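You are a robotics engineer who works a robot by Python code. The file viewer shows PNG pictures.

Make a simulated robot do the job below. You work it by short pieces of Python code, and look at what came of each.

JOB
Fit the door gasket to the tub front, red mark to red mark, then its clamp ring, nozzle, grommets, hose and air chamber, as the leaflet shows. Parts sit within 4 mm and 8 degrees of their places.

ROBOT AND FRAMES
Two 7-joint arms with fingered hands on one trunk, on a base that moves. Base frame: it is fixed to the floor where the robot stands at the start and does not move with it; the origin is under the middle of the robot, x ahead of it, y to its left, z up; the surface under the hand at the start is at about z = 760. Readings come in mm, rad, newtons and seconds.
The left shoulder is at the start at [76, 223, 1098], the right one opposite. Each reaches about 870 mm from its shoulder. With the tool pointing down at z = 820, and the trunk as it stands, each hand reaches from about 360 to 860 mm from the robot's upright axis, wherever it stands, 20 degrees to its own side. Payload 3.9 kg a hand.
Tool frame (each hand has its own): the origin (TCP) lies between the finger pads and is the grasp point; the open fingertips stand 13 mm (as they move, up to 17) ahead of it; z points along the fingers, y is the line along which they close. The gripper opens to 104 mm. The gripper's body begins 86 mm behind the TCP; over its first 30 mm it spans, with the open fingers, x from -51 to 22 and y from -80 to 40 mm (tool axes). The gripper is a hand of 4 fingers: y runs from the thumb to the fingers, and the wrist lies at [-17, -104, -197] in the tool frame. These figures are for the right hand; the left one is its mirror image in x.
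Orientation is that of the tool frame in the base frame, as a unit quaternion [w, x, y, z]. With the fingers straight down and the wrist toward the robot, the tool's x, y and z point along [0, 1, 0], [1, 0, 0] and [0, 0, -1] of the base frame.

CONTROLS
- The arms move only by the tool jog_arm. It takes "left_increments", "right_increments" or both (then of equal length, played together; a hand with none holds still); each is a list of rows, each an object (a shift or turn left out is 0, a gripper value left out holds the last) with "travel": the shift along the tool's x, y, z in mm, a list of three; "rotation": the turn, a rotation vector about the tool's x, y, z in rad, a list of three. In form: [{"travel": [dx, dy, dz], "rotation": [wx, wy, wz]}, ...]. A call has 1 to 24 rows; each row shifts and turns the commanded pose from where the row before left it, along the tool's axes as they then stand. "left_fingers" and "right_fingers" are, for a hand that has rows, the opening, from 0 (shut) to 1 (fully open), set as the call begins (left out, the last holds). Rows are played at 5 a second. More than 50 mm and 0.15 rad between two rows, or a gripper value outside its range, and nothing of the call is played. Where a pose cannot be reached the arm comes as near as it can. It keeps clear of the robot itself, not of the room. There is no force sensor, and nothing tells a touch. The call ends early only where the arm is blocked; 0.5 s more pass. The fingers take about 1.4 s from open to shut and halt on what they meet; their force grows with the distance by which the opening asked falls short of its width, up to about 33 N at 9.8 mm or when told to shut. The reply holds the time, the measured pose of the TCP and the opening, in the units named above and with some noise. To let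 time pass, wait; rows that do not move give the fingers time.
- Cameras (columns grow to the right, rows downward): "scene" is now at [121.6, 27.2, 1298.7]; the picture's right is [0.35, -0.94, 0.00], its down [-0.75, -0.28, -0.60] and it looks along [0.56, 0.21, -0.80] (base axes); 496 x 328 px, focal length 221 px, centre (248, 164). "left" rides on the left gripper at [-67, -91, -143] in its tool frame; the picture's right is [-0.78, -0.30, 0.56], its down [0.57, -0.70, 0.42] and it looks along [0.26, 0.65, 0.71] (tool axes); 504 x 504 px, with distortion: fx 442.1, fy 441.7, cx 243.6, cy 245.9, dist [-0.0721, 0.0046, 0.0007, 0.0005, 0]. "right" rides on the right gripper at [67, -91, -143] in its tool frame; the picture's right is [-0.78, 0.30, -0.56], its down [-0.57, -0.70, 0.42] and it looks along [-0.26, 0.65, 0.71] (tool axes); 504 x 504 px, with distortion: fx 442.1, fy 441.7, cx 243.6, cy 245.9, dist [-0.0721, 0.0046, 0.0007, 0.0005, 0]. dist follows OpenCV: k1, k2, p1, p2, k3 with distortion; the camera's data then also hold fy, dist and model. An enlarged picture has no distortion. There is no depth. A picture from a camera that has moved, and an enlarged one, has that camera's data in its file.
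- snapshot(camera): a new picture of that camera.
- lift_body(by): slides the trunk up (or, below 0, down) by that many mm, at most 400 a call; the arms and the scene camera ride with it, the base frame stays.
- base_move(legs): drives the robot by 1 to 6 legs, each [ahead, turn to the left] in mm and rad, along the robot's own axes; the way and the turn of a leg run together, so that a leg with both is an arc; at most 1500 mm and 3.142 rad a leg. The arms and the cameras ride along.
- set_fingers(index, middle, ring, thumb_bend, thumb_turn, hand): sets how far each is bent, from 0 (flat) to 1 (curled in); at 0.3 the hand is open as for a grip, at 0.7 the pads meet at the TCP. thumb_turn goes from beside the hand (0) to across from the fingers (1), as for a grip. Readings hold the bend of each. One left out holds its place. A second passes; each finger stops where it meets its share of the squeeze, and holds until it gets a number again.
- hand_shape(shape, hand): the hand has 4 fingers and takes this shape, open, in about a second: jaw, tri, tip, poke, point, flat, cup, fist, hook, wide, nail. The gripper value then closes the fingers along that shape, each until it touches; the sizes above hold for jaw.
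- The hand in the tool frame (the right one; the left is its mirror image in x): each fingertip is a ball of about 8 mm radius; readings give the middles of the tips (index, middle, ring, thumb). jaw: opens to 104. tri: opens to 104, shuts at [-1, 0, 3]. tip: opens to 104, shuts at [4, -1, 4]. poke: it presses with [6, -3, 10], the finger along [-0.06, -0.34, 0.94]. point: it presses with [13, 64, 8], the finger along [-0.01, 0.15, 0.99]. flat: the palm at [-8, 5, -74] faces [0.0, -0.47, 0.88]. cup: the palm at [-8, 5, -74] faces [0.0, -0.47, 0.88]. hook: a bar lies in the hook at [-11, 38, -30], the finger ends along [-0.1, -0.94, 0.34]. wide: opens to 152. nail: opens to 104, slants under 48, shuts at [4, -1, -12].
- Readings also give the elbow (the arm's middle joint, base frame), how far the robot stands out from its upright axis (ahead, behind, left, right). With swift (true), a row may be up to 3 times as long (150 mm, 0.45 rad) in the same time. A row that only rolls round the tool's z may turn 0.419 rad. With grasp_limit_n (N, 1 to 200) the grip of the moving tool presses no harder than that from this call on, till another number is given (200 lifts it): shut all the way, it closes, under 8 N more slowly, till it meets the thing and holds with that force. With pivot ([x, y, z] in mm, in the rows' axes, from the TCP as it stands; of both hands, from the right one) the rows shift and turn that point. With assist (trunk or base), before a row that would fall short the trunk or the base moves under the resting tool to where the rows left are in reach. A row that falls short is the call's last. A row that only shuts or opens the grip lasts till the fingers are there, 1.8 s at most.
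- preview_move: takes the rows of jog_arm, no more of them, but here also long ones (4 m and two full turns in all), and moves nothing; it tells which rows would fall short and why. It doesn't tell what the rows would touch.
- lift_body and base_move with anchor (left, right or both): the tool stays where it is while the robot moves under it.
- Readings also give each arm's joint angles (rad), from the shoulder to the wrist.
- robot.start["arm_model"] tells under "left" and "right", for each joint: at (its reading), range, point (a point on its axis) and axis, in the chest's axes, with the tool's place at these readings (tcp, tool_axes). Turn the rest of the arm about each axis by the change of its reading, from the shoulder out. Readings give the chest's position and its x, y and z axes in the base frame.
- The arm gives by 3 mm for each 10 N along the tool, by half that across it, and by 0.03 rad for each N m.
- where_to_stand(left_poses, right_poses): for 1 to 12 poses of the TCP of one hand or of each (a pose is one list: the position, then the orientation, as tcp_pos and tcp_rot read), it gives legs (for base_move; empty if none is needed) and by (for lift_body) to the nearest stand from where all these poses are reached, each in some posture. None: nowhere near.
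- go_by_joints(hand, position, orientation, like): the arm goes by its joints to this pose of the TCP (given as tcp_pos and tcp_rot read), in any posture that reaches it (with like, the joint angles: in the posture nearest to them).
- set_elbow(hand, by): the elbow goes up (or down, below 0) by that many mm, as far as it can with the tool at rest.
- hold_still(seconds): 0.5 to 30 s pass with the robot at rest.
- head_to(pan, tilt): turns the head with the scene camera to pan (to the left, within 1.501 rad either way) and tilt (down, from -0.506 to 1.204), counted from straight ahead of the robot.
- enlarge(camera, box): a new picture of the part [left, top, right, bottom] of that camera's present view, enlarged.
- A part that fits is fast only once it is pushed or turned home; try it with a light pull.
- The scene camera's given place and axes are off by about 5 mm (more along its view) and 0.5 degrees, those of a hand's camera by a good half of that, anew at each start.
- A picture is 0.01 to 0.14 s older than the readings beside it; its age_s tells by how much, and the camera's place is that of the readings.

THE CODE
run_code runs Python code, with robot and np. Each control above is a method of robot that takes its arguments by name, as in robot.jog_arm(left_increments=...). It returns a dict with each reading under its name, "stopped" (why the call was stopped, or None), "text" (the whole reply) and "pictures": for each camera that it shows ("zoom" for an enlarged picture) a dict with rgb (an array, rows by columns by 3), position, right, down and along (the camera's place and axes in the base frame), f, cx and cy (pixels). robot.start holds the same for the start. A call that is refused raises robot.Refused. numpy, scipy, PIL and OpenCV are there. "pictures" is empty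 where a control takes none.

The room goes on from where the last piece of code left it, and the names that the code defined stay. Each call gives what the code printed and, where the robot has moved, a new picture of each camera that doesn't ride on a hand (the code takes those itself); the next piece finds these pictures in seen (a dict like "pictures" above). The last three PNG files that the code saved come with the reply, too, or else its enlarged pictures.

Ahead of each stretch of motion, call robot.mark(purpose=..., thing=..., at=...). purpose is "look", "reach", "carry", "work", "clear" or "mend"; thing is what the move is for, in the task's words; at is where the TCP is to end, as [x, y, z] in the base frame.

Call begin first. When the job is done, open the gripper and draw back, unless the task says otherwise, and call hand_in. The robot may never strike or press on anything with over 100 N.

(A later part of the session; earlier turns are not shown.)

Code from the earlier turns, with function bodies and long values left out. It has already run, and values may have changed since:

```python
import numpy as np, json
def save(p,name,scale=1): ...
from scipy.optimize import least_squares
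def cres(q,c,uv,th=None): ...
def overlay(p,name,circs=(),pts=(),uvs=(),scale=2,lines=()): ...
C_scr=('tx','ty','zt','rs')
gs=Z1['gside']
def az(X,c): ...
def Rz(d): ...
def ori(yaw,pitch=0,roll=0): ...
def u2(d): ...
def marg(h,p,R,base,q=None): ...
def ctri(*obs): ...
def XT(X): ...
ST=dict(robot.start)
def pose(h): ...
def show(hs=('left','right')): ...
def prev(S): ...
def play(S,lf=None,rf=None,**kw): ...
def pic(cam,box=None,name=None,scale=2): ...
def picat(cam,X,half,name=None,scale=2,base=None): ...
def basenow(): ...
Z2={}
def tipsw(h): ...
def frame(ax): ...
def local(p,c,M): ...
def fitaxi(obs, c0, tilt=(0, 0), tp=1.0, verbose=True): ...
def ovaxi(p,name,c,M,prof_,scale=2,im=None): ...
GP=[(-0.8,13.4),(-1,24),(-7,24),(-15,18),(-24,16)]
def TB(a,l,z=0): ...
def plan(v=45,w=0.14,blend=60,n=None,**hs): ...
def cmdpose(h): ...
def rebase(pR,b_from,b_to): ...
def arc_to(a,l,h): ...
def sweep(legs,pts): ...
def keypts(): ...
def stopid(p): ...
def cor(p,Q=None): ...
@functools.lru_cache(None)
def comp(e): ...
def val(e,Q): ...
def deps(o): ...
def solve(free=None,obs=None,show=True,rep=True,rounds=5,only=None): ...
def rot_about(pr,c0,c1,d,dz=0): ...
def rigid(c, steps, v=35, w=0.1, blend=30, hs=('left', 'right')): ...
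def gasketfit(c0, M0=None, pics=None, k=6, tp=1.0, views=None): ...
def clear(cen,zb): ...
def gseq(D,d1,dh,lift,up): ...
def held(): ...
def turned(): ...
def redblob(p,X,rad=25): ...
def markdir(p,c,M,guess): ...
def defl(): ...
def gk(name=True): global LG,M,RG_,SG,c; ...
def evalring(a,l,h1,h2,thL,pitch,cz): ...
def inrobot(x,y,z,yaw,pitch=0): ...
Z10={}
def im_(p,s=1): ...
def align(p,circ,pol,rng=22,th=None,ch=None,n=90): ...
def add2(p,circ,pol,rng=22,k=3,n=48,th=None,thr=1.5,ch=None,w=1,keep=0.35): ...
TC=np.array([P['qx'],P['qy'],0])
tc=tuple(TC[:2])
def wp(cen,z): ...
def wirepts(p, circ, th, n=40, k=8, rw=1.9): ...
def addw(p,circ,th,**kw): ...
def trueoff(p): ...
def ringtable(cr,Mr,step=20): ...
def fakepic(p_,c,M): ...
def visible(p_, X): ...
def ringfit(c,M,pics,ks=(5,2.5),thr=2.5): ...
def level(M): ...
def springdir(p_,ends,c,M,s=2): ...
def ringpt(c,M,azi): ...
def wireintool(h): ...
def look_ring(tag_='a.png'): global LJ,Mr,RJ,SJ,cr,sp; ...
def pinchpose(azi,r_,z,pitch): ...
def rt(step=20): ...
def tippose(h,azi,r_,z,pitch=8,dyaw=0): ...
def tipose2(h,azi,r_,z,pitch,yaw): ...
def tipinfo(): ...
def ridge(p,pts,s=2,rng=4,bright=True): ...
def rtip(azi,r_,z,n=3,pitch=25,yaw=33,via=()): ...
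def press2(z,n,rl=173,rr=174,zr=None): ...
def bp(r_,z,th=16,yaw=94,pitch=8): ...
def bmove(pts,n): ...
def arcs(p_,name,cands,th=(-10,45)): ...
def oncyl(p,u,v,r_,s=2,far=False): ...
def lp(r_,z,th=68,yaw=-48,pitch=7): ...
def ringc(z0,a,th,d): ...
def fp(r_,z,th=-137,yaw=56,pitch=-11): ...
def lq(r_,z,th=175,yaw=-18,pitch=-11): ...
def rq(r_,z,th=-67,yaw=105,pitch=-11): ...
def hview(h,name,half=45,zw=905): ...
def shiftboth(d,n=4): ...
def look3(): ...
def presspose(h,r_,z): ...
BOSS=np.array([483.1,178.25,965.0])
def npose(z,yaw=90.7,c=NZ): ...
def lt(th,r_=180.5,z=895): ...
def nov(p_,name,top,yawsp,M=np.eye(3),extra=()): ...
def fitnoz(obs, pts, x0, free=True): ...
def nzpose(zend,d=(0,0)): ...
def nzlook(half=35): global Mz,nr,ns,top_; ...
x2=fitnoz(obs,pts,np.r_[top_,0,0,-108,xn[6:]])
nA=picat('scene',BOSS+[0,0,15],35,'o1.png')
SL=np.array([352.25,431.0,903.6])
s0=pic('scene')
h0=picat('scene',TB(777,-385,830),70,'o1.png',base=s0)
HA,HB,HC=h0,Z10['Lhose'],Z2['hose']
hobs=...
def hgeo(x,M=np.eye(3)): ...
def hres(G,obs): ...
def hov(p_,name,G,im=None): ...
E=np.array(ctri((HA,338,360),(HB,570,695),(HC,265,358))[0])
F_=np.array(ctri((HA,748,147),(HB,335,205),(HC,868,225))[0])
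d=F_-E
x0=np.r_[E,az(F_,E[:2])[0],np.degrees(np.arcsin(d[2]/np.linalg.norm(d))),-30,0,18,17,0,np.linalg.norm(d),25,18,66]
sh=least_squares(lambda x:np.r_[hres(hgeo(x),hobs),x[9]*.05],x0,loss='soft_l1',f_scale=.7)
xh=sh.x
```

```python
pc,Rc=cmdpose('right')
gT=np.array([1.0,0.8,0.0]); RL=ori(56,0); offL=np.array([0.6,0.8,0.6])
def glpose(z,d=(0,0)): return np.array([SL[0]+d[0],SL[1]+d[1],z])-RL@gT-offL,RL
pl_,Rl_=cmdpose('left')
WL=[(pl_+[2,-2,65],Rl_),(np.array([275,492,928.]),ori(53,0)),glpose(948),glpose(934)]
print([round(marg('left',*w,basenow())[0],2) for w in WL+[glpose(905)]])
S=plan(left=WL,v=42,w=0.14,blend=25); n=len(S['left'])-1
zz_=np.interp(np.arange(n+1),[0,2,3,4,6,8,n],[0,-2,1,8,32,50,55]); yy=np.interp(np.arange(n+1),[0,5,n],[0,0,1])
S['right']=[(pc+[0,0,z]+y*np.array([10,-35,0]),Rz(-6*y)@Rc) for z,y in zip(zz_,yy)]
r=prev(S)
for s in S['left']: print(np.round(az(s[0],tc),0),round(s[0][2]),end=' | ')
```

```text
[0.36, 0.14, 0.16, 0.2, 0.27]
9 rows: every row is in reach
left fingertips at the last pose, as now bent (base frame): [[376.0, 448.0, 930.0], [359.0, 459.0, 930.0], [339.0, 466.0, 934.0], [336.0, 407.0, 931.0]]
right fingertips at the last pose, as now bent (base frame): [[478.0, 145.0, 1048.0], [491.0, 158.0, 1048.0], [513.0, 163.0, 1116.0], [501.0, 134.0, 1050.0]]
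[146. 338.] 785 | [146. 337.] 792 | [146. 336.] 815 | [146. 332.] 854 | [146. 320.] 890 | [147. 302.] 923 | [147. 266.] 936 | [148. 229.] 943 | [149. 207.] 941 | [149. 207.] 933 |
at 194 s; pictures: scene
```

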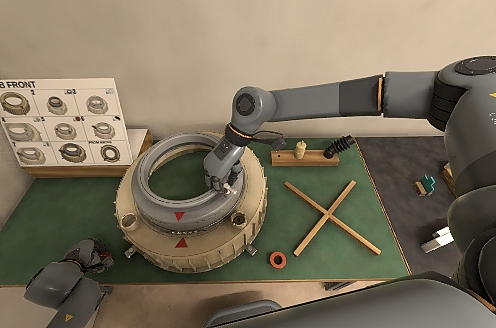

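```python
robot.mark(purpose='carry',thing='left grommet',at=[352.3,431.0,912.0])
play(S,rf=0.4); defl(); print(np.array(ST['left_fingertips']))
def glook(h,SK,gT,half=42):
    global gh,gs,gc,gM
    p,R=pose(h); gc=p+R@gT; gM=R@np.diag([1,-1,-1]); print('grommet top rel socket',gc-SK)
    c=(gc+SK)/2; gh=picat(h,c,half); gs=picat('scene',c,half)
    for p_,n_ in((gh,'o1.png'),(gs,'o2.png')):
        im=overlay(p_,None,circs=[(SK[0],SK[1],SK[2],18),(SK[0],SK[1],SK[2]-.5,22.2)]); ovaxi(p_,n_,gc,gM,GP,im=im)
glook('left',SL,gT)
nB=picat('scene',BOSS+[0,0,15],35,'o3.png')
```

```text
left at [353.7 429.1 936.5] miss [1.67 0.12 3.1 ] rot miss deg [-0.11  0.03 -0.19] w 40.1 q [-0.195, 0.675, -0.461, 2.314, -0.094, -1.513, 1.166]
right at [ 491.4  141.5 1053. ] miss [ 0.46 -1.97  0.92] rot miss deg [-0.24  0.11 -0.07] w 41.9 q [1.344, 1.178, -1.517, 1.845, -0.937, 0.976, 1.854]
left meas-cmd [1.33 0.   2.91] rot [-0.1   0.06 -0.19] z 936.5 tips [ 28.8   3.5  29.4   3.8  23.4  -0.4 -28.7   3. ]
right meas-cmd [ 0.41 -1.49  0.91] rot [-0.21  0.11 -0.05] z 1053.0 tips [ 29.3   4.6  28.    4.   -7.3 -54.8 -29.5   2.9]
[[ -8.5  28.8   3.5]
 [ 10.8  29.4   3.8]
 [ 30.5  23.4  -0.4]
 [  0.2 -28.7   3. ]]
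grommet top rel socket [ 1.07 -0.68 32.9 ]
at 197 s; pictures: scene, o1.png, o2.png, o3.png
```

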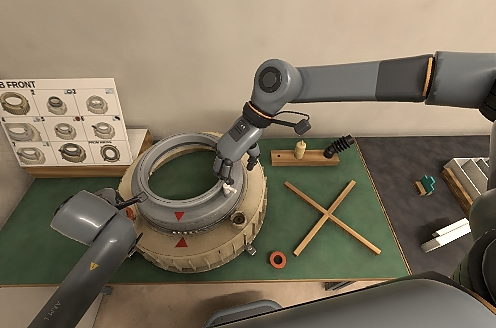

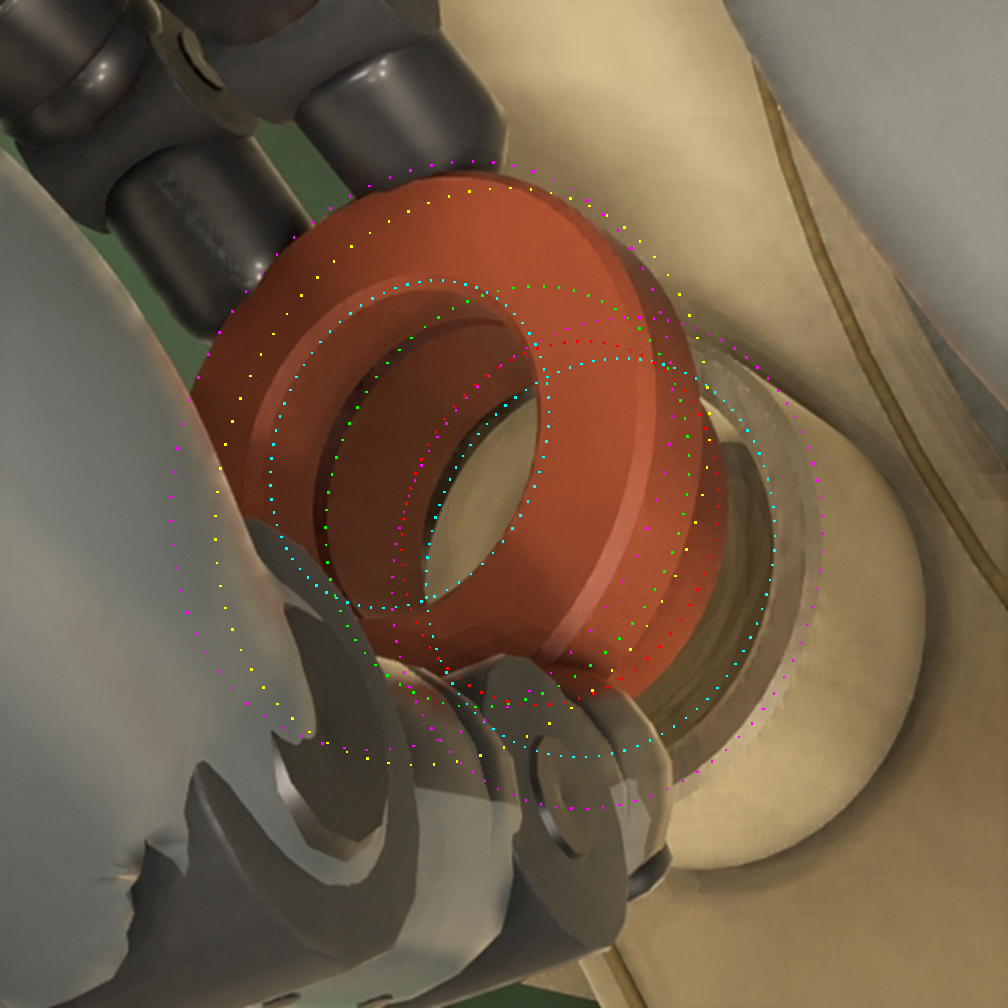

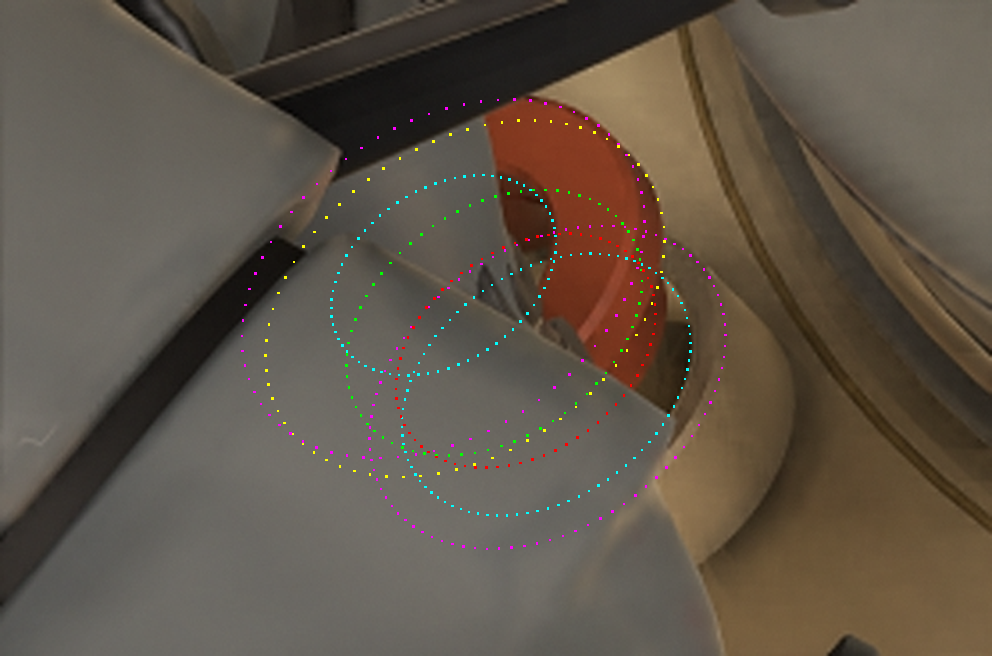

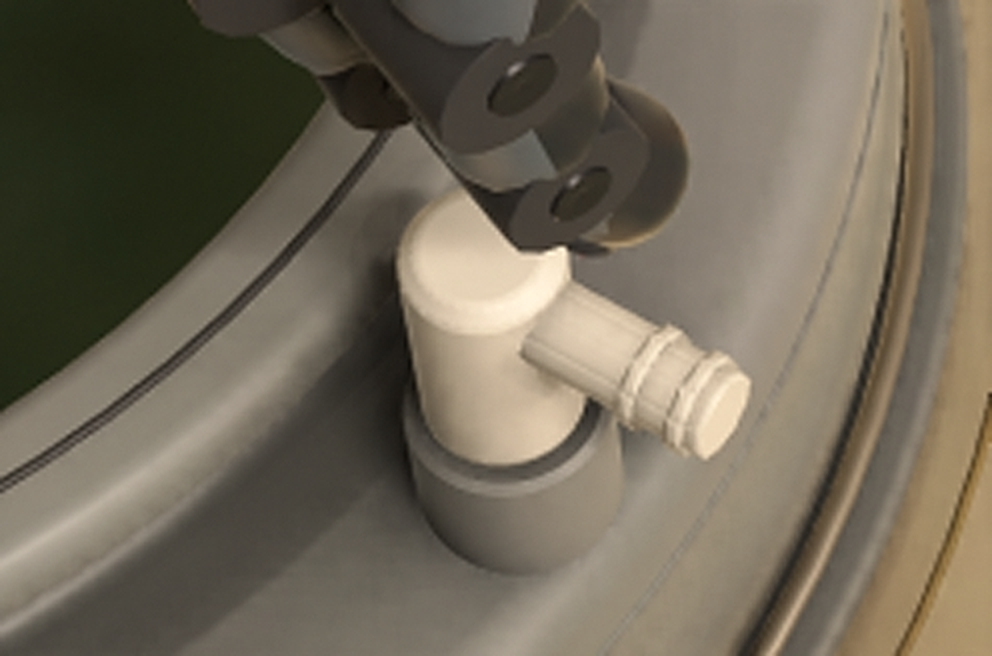

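```python
nr=picat('right',BOSS+[0,0,15],35,'o1.png'); ns=nB
NP=[(0,x2[8]),(-2.3,9),(x2[6],9)]
im=overlay(nr,None,circs=[(BOSS[0],BOSS[1],949.5,12),(BOSS[0],BOSS[1],964,12)],pts=[BOSS+[0,0,30.5-7.9]+29.5*u2(-108)]); ovaxi(nr,'o1.png',BOSS+[0,0,30.5],np.eye(3),NP,im=im)
im=overlay(ns,None,circs=[(BOSS[0],BOSS[1],949.5,12),(BOSS[0],BOSS[1],964,12)],pts=[BOSS+[0,0,30.5-7.9]+29.5*u2(-108)]); ovaxi(ns,'o2.png',BOSS+[0,0,30.5],np.eye(3),NP,im=im)
im=overlay(nA,None,circs=[(BOSS[0],BOSS[1],949.5,12),(BOSS[0],BOSS[1],964,12)],pts=[BOSS+[0,0,30.5-7.9]+29.5*u2(-108)]); ovaxi(nA,'o3.png',BOSS+[0,0,30.5],np.eye(3),NP,im=im)
```

```text
at 197 s; pictures: o1.png, o2.png, o3.png
```

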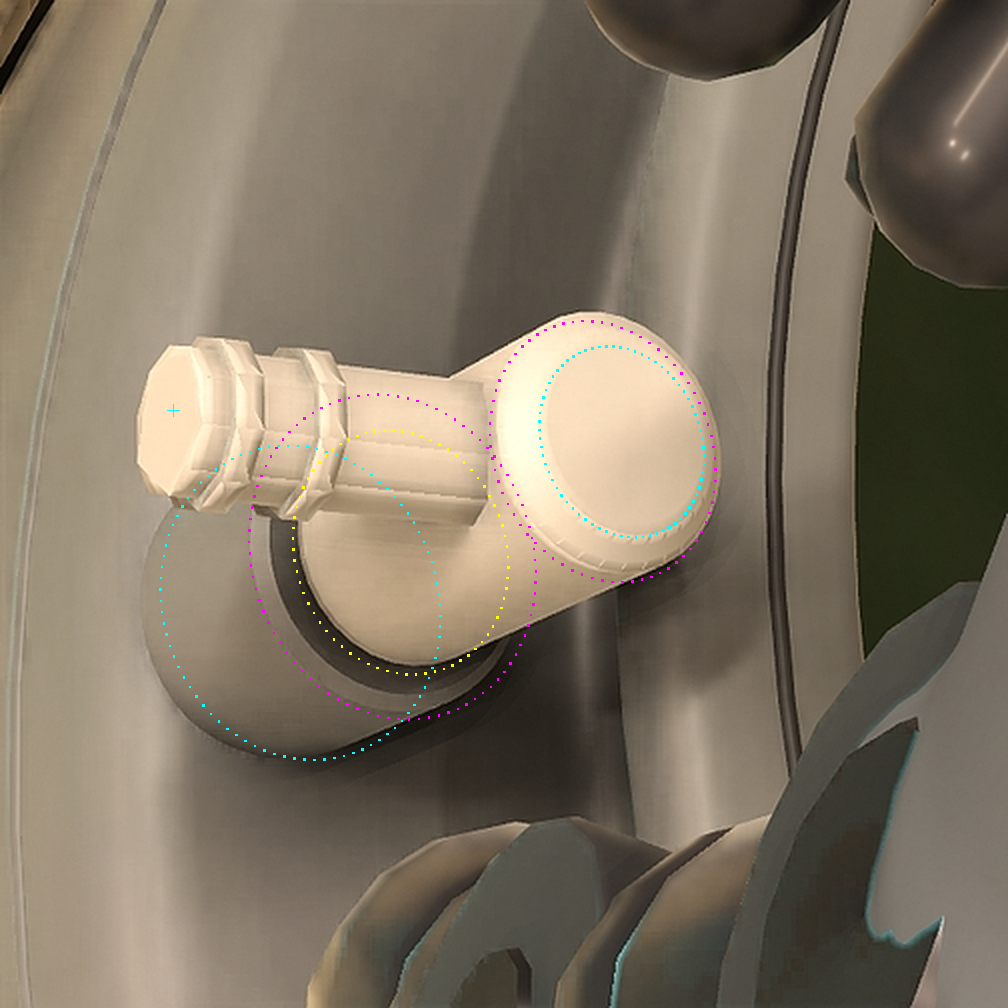

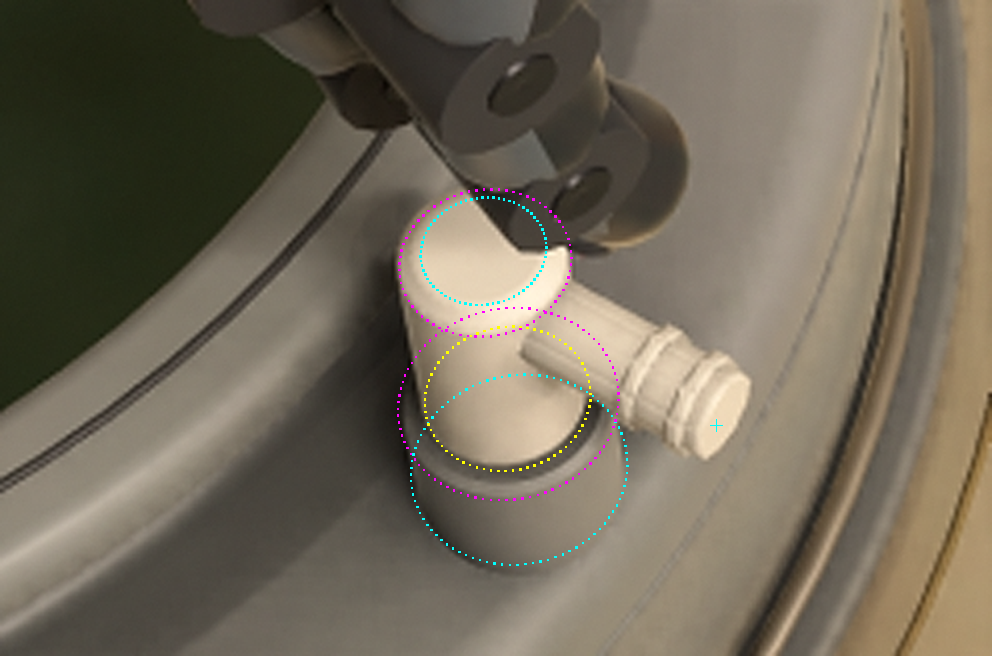

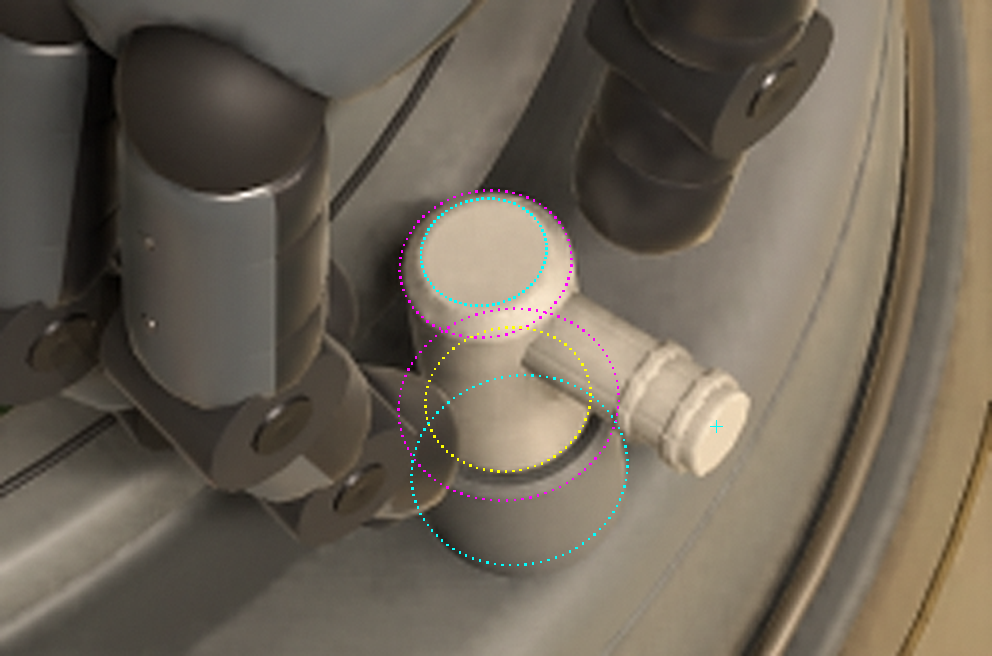

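```python
spD=picat('scene',TC+170*u2(-163)+[0,0,890],40)
overlay(spD,'o2.png',circs=[(TC[0],TC[1],929.3,165.4),(TC[0],TC[1],889,168.5),C_scr])
```

```text
at 197 s; pictures: o2.png
```

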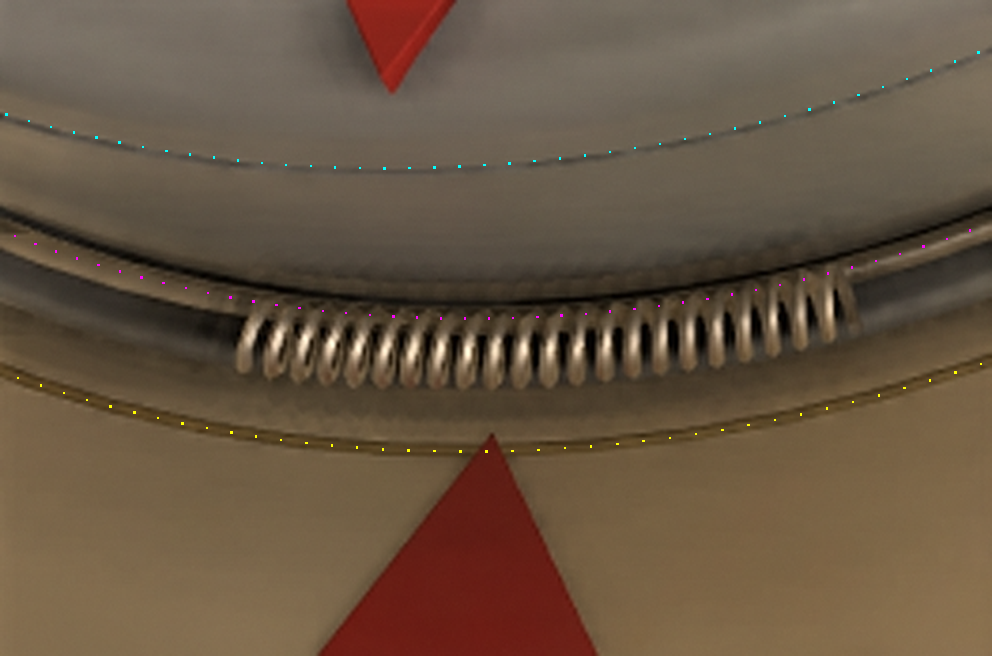

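```python
pc,Rc=cmdpose('left')
S=plan(left=[(pc+[-1.0,0.7,-5],Rc),(pc+[-1.0,0.7,-21],Rc)],n=6,blend=2); play(S); defl(); glook('left',SL,gT)
nr2=picat('right',BOSS+[0,0,15],35); im=overlay(nr2,None,circs=[(BOSS[0],BOSS[1],949.5,12),(BOSS[0],BOSS[1],964,12)],pts=[BOSS+[0,0,30.5-7.9]+29.5*u2(-108)]); ovaxi(nr2,'o2.png',BOSS+[0,0,30.5],np.eye(3),NP,im=im)
spE=picat('scene',TC+170*u2(-163)+[0,0,890],40); overlay(spE,'o3.png',circs=[(TC[0],TC[1],929.3,165.4),(TC[0],TC[1],889,168.5),C_scr])
```

```text
left at [353.6 427.8 918.1] miss [ 2.23 -2.    5.51] rot miss deg [-0.04 -0.56 -0.33] w 40.2 q [-0.22, 0.672, -0.475, 2.274, -0.122, -1.447, 1.182]
left meas-cmd [ 2.98 -2.    5.32] rot [-0.04 -0.56 -0.33] z 918.1 tips [ 27.8   4.4  27.    3.   23.4  -0.4 -28.3   1.6]
right meas-cmd [ 1.61 -2.89  0.61] rot [-0.06  0.05 -0.15] z 1052.7 tips [ 29.3   4.6  28.    4.   -7.3 -54.8 -29.5   2.9]
grommet top rel socket [ 0.98 -1.98 14.49]
at 198 s; pictures: scene, o1.png, o2.png, o3.png
```

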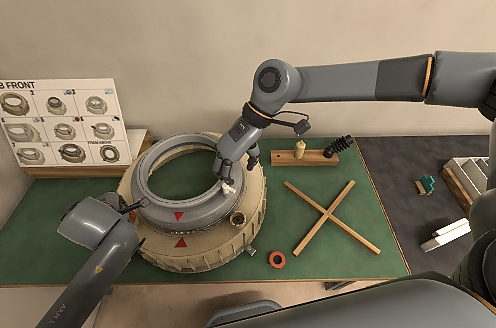

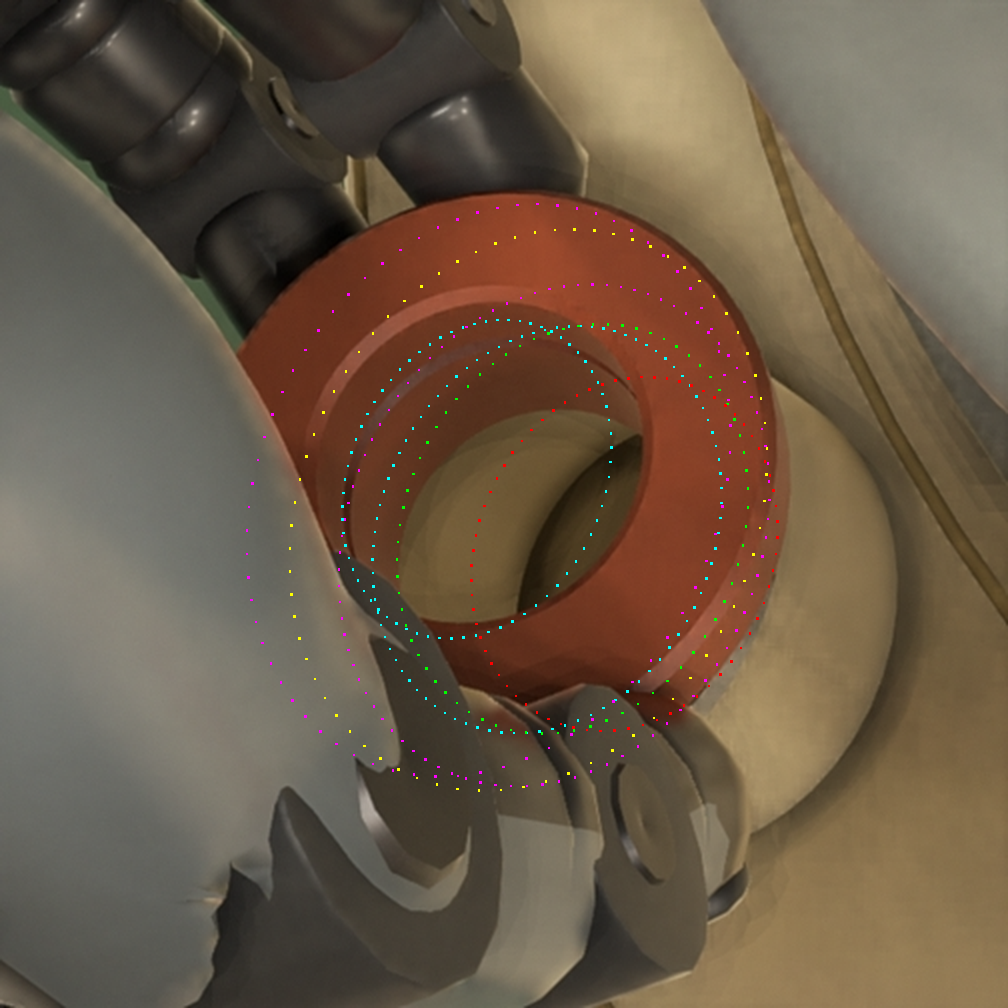

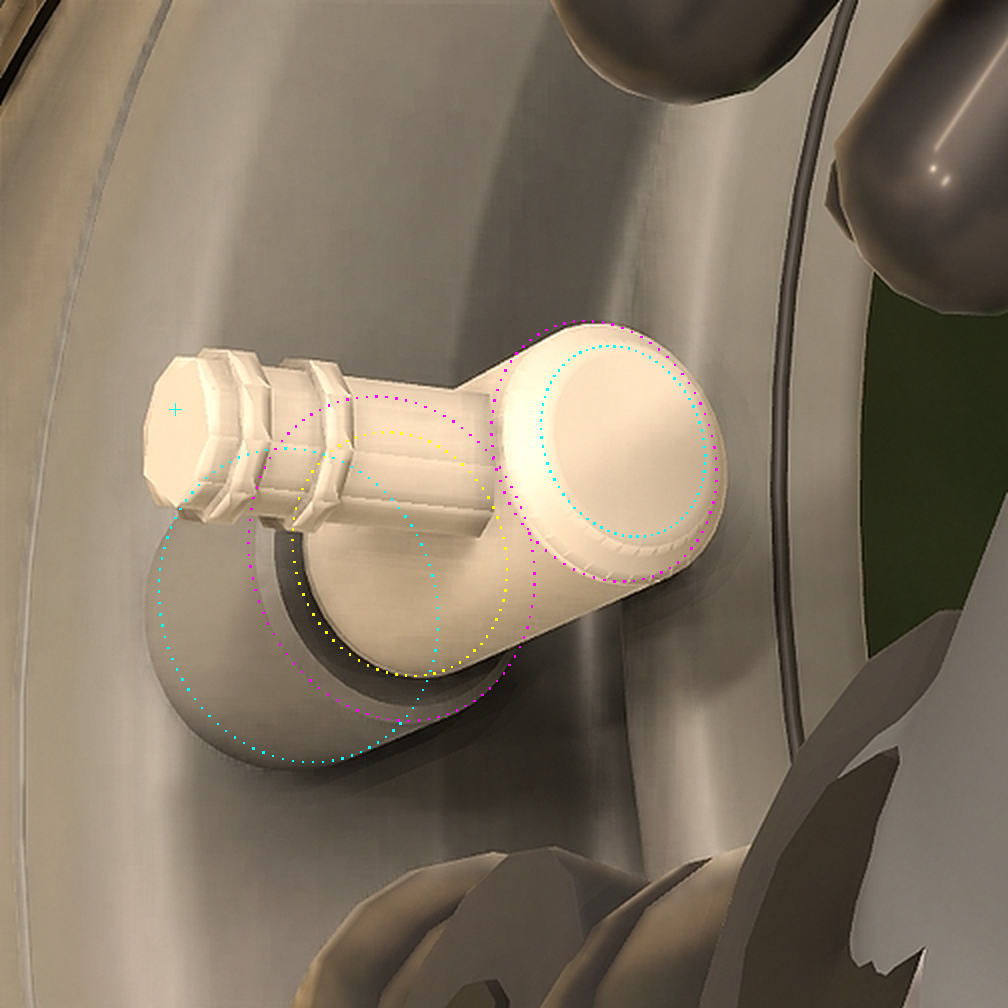

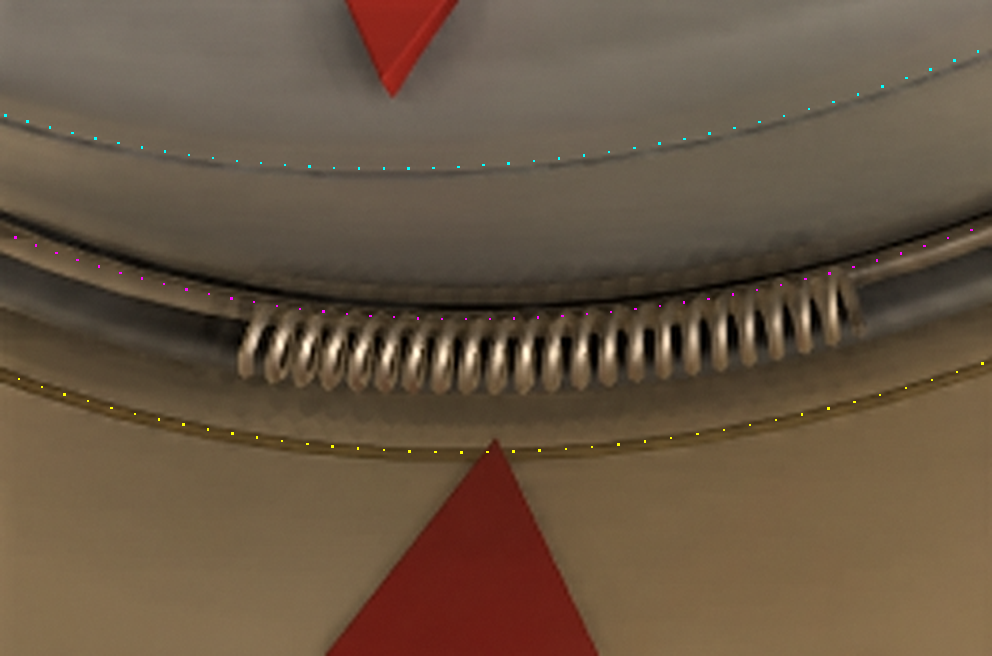

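```python
obsg=[(gh,-0.8,13.4,[(645,440),(620,372),(560,322),(490,303),(400,333),(333,420),(440,622),(520,620),(600,562)],2),
      (gh,-0.8,23.8,[(242,352),(330,255),(430,207),(540,195)],2),(gh,0,22.8,[(757,420),(742,530),(700,625),(650,682)],2)]
cg,Mg=fitaxi(obsg,gc,(0.2,-0.2)); print(cg-SL, 'tilt dir',az(Mg[:,2],(0,0))[0],np.degrees(np.arccos(Mg[2,2])))
im=overlay(gh,None,circs=[(SL[0],SL[1],SL[2],18),(SL[0],SL[1],SL[2]-.5,22.2),(SL[0],SL[1],881,22.2)]); ovaxi(gh,'o1.png',cg,Mg,GP+[(-24,13.4)],im=im)
im=overlay(gs,None,circs=[(SL[0],SL[1],SL[2],18),(SL[0],SL[1],SL[2]-.5,22.2),(SL[0],SL[1],881,22.2)]); ovaxi(gs,'o2.png',cg,Mg,GP,im=im)
r_=pic('right',name='o3.png')
p,R=pose('left'); print('in tool',R.T@(cg-p),R.T@Mg[:,2])
```

```text
centre [354.7  426.77 920.55] tilt deg x,y [ 10.15 -17.33] rms 0.17
[ 2.45 -4.23 16.95] tilt dir -60.15449929253966 19.78306862071603
in tool [-1.51 -0.22 -2.44] [-0.31 -0.14 -0.94]
at 198 s; pictures: o1.png, o2.png, o3.png
```

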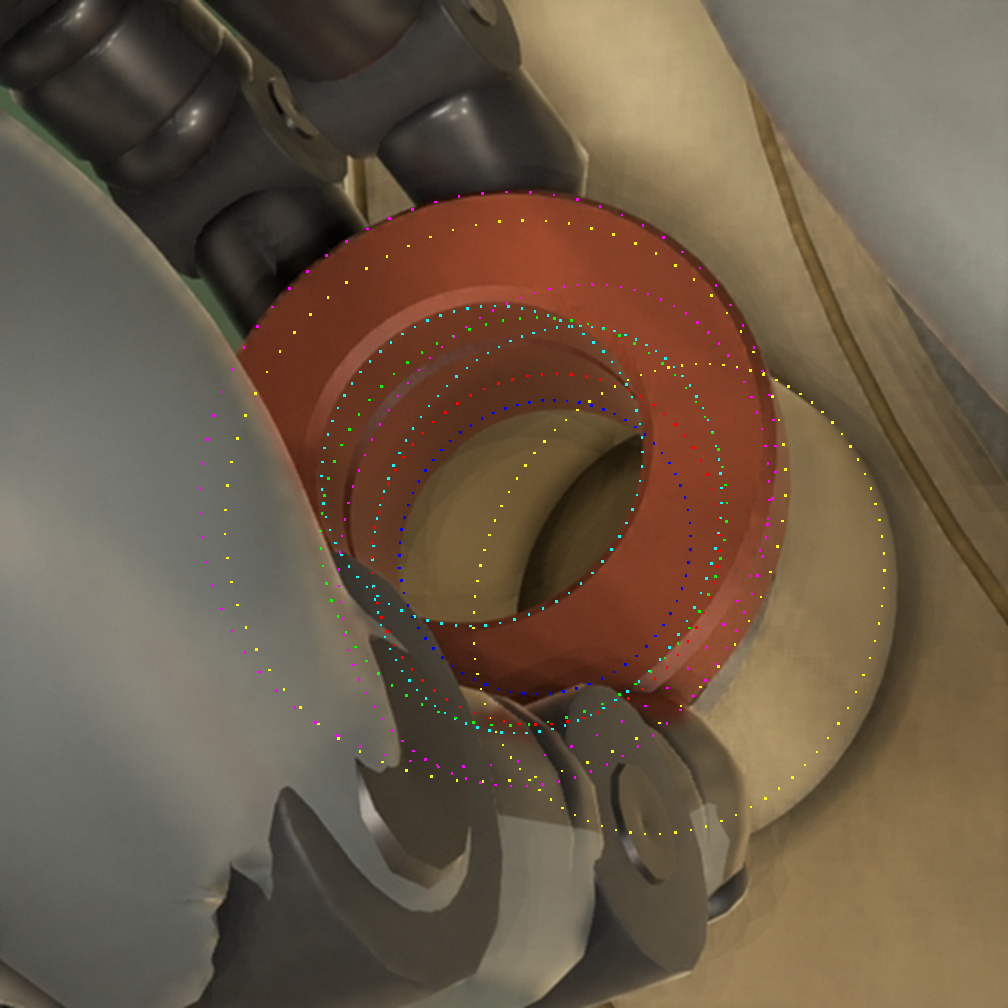

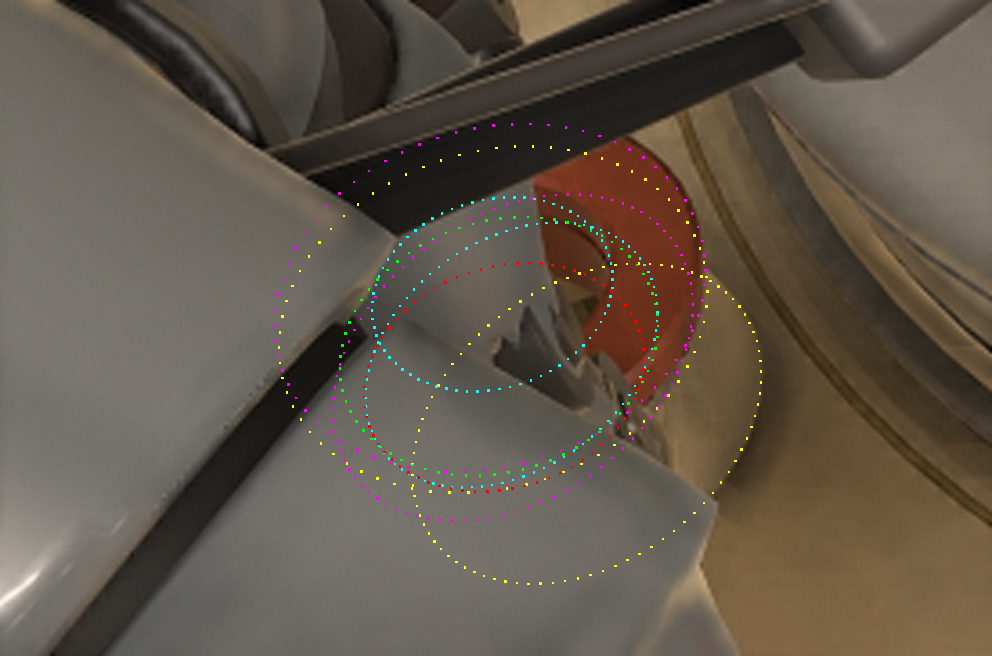

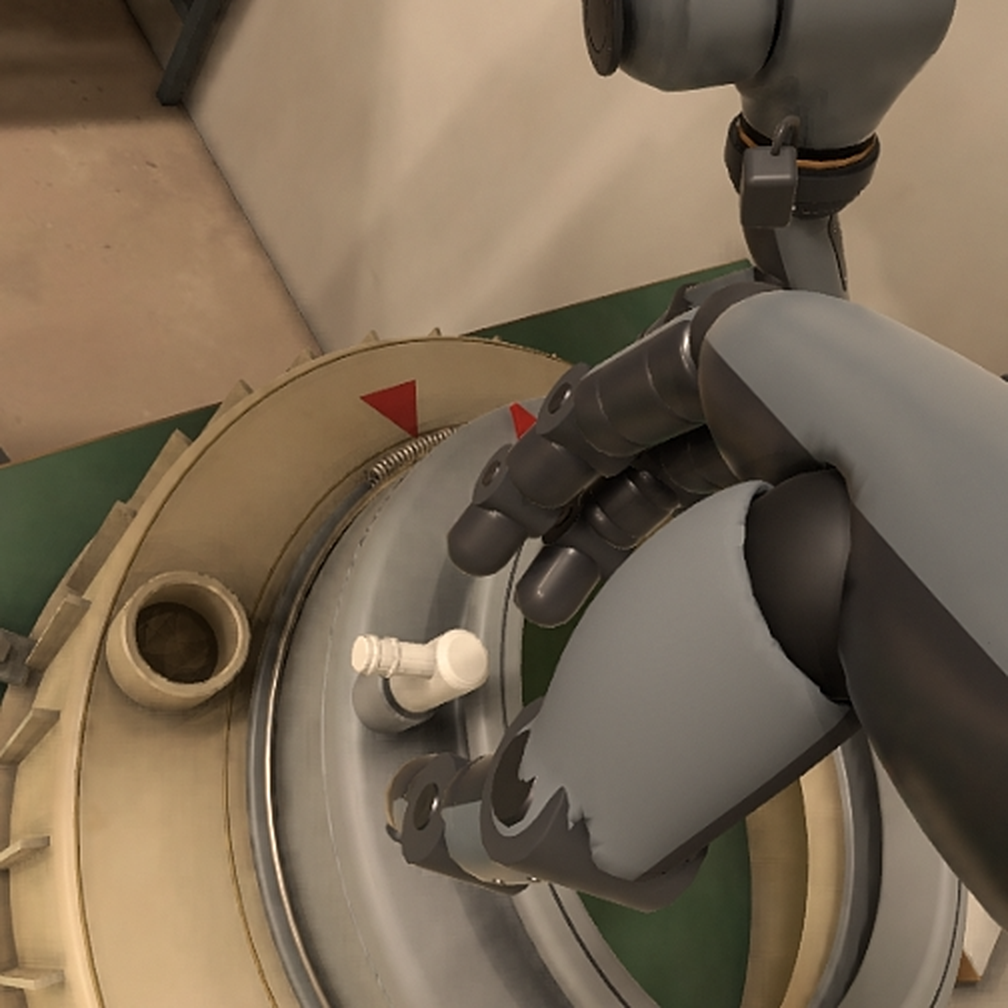

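```python
show()
```

```text
left [353.6 427.8 918.1] ypr [55.67 -0.28 -0.51] w 40.2 q [-0.22, 0.672, -0.475, 2.274, -0.122, -1.447, 1.182] elbow [-67.7, 360.0, 1060.2]
right [ 492.6  140.1 1052.7] ypr [137.79   1.36  -0.53] w 41.9 q [1.344, 1.176, -1.517, 1.843, -0.937, 0.976, 1.854] elbow [541.6, -245.4, 1325.0]
base [86.8, -3.4, 0.475] chest [88.3, -4.4, 1292.7] t 198.1
at 198 s; pictures: none, as the robot has not moved
```

```python
print(GP, gT, cg, Mg)
defl()
print(tipsw('left'))
c=(cg+SL)/2
gh=picat('left',c,45); gs=picat('scene',c,45)
for p_,n_ in((gh,'o1.png'),(gs,'o2.png')):
    im=overlay(p_,None,circs=[(SL[0],SL[1],SL[2],18),(SL[0],SL[1],SL[2]-.5,22.2)]); ovaxi(p_,n_,cg,Mg,GP,im=im)
save(gh,'o3.png',2)
```

```text
[(-0.8, 13.4), (-1, 24), (-7, 24), (-15, 18), (-24, 16)] [1.  0.8 0. ] [354.7  426.77 920.55] [[ 0.98  0.05  0.17]
 [ 0.    0.96 -0.29]
 [-0.18  0.29  0.94]]
left meas-cmd [ 2.98 -2.    5.32] rot [-0.04 -0.56 -0.33] z 918.1 tips [ 27.8   4.4  27.    3.   23.4  -0.4 -28.3   1.6]
right meas-cmd [ 1.61 -2.89  0.61] rot [-0.06  0.05 -0.15] z 1052.7 tips [ 29.3   4.6  28.    4.   -7.3 -54.8 -29.5   2.9]
[[376.92 445.56 913.92]
 [360.27 455.96 915.14]
 [341.61 464.33 918.34]
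 [338.98 403.53 916.38]]
at 198 s; pictures: scene, o1.png, o2.png, o3.png
```

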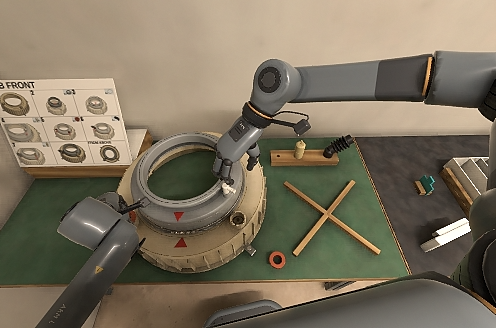

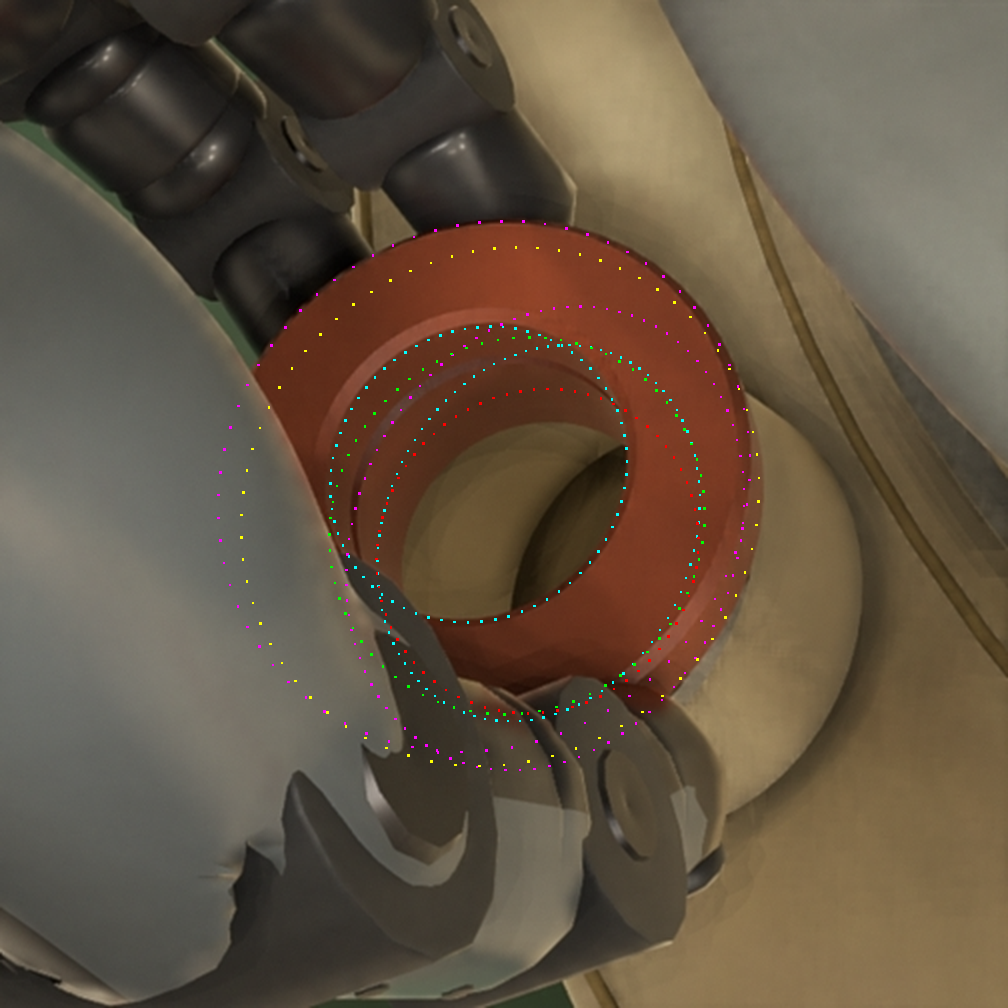

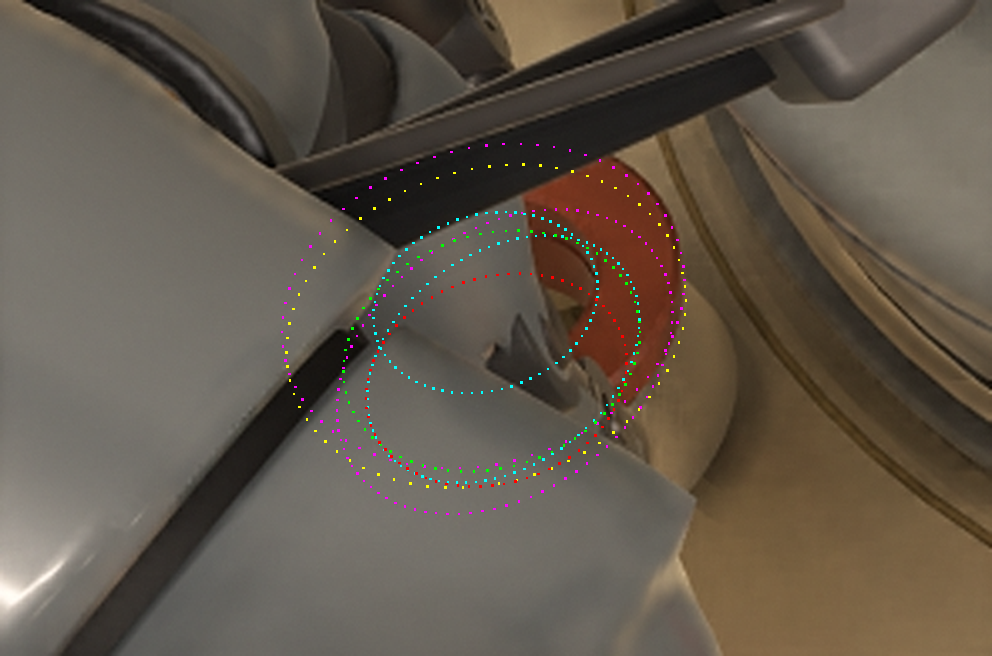

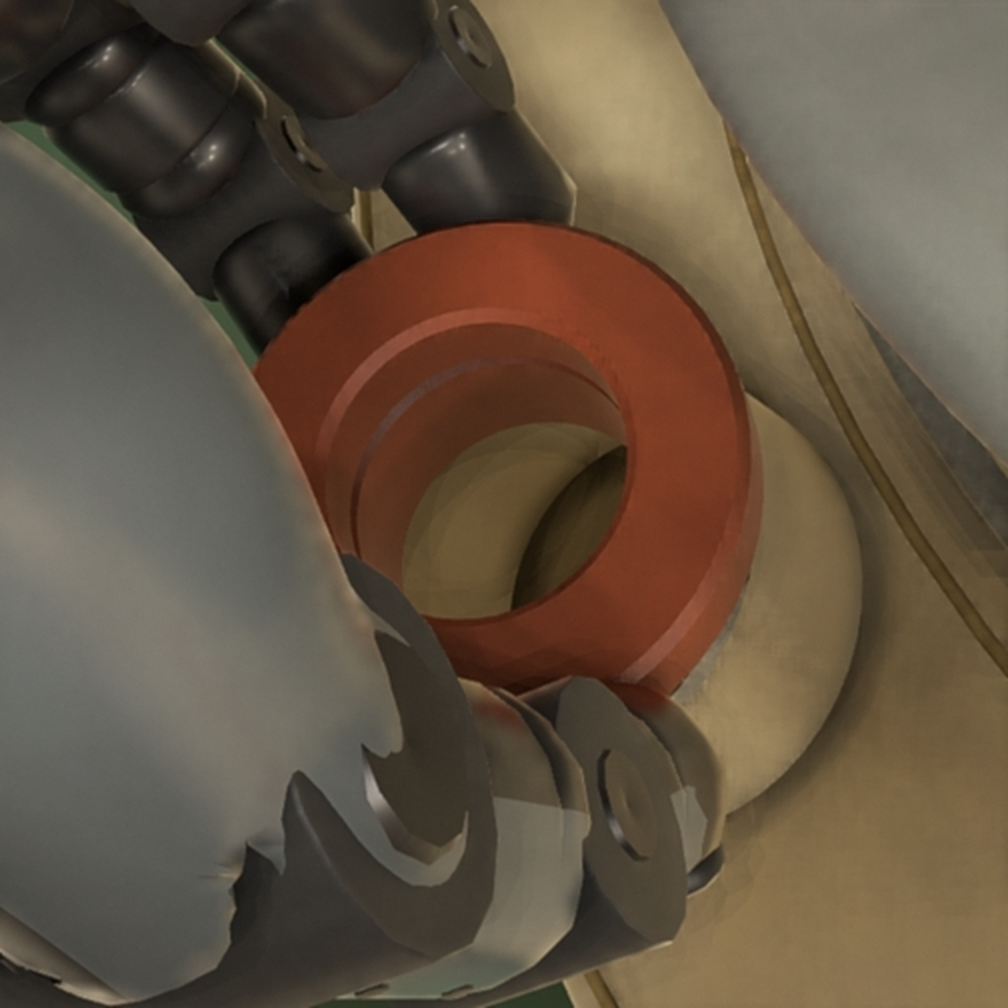

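```python
p,R=pose('left'); pc,Rc=cmdpose('left')
g_t=R.T@(cg-p); g_M=R.T@Mg
ax=Mg[:,2]
p1=p+6.5*ax
robot.mark(purpose='mend',thing='left grommet',at=[float(x) for x in p1])
S=plan(left=[(p1,Rc)],n=3)
play(S); defl()
p,R=pose('left'); cg1=p+R@g_t; Mg1=R@g_M
c=(cg1+SL)/2
gh=picat('left',c,45); gs=picat('scene',c,45)
for p_,n_ in((gh,'o1.png'),(gs,'o2.png')):
    im=overlay(p_,None,circs=[(SL[0],SL[1],SL[2],18),(SL[0],SL[1],SL[2]-.5,22.2)]); ovaxi(p_,n_,cg1,Mg1,GP,im=im)
save(gh,'o3.png',2)
```

```text
left at [355.2 426.3 924.8] miss [0.51 0.41 0.58] rot miss deg [-0.13 -0.05 -0.08] w 40.2 q [-0.201, 0.663, -0.48, 2.283, -0.119, -1.484, 1.175]
left meas-cmd [0.15 0.82 0.51] rot [-0.12 -0.07 -0.07] z 924.8 tips [ 29.5   3.9  28.3   4.3  23.4  -0.4 -27.8   1.6]
right meas-cmd [ 0.61 -0.29  1.21] rot [-0.22  0.11  0.1 ] z 1053.3 tips [ 29.3   4.6  28.    4.   -7.3 -54.8 -29.5   2.9]
at 199 s; pictures: scene, o1.png, o2.png, o3.png
```

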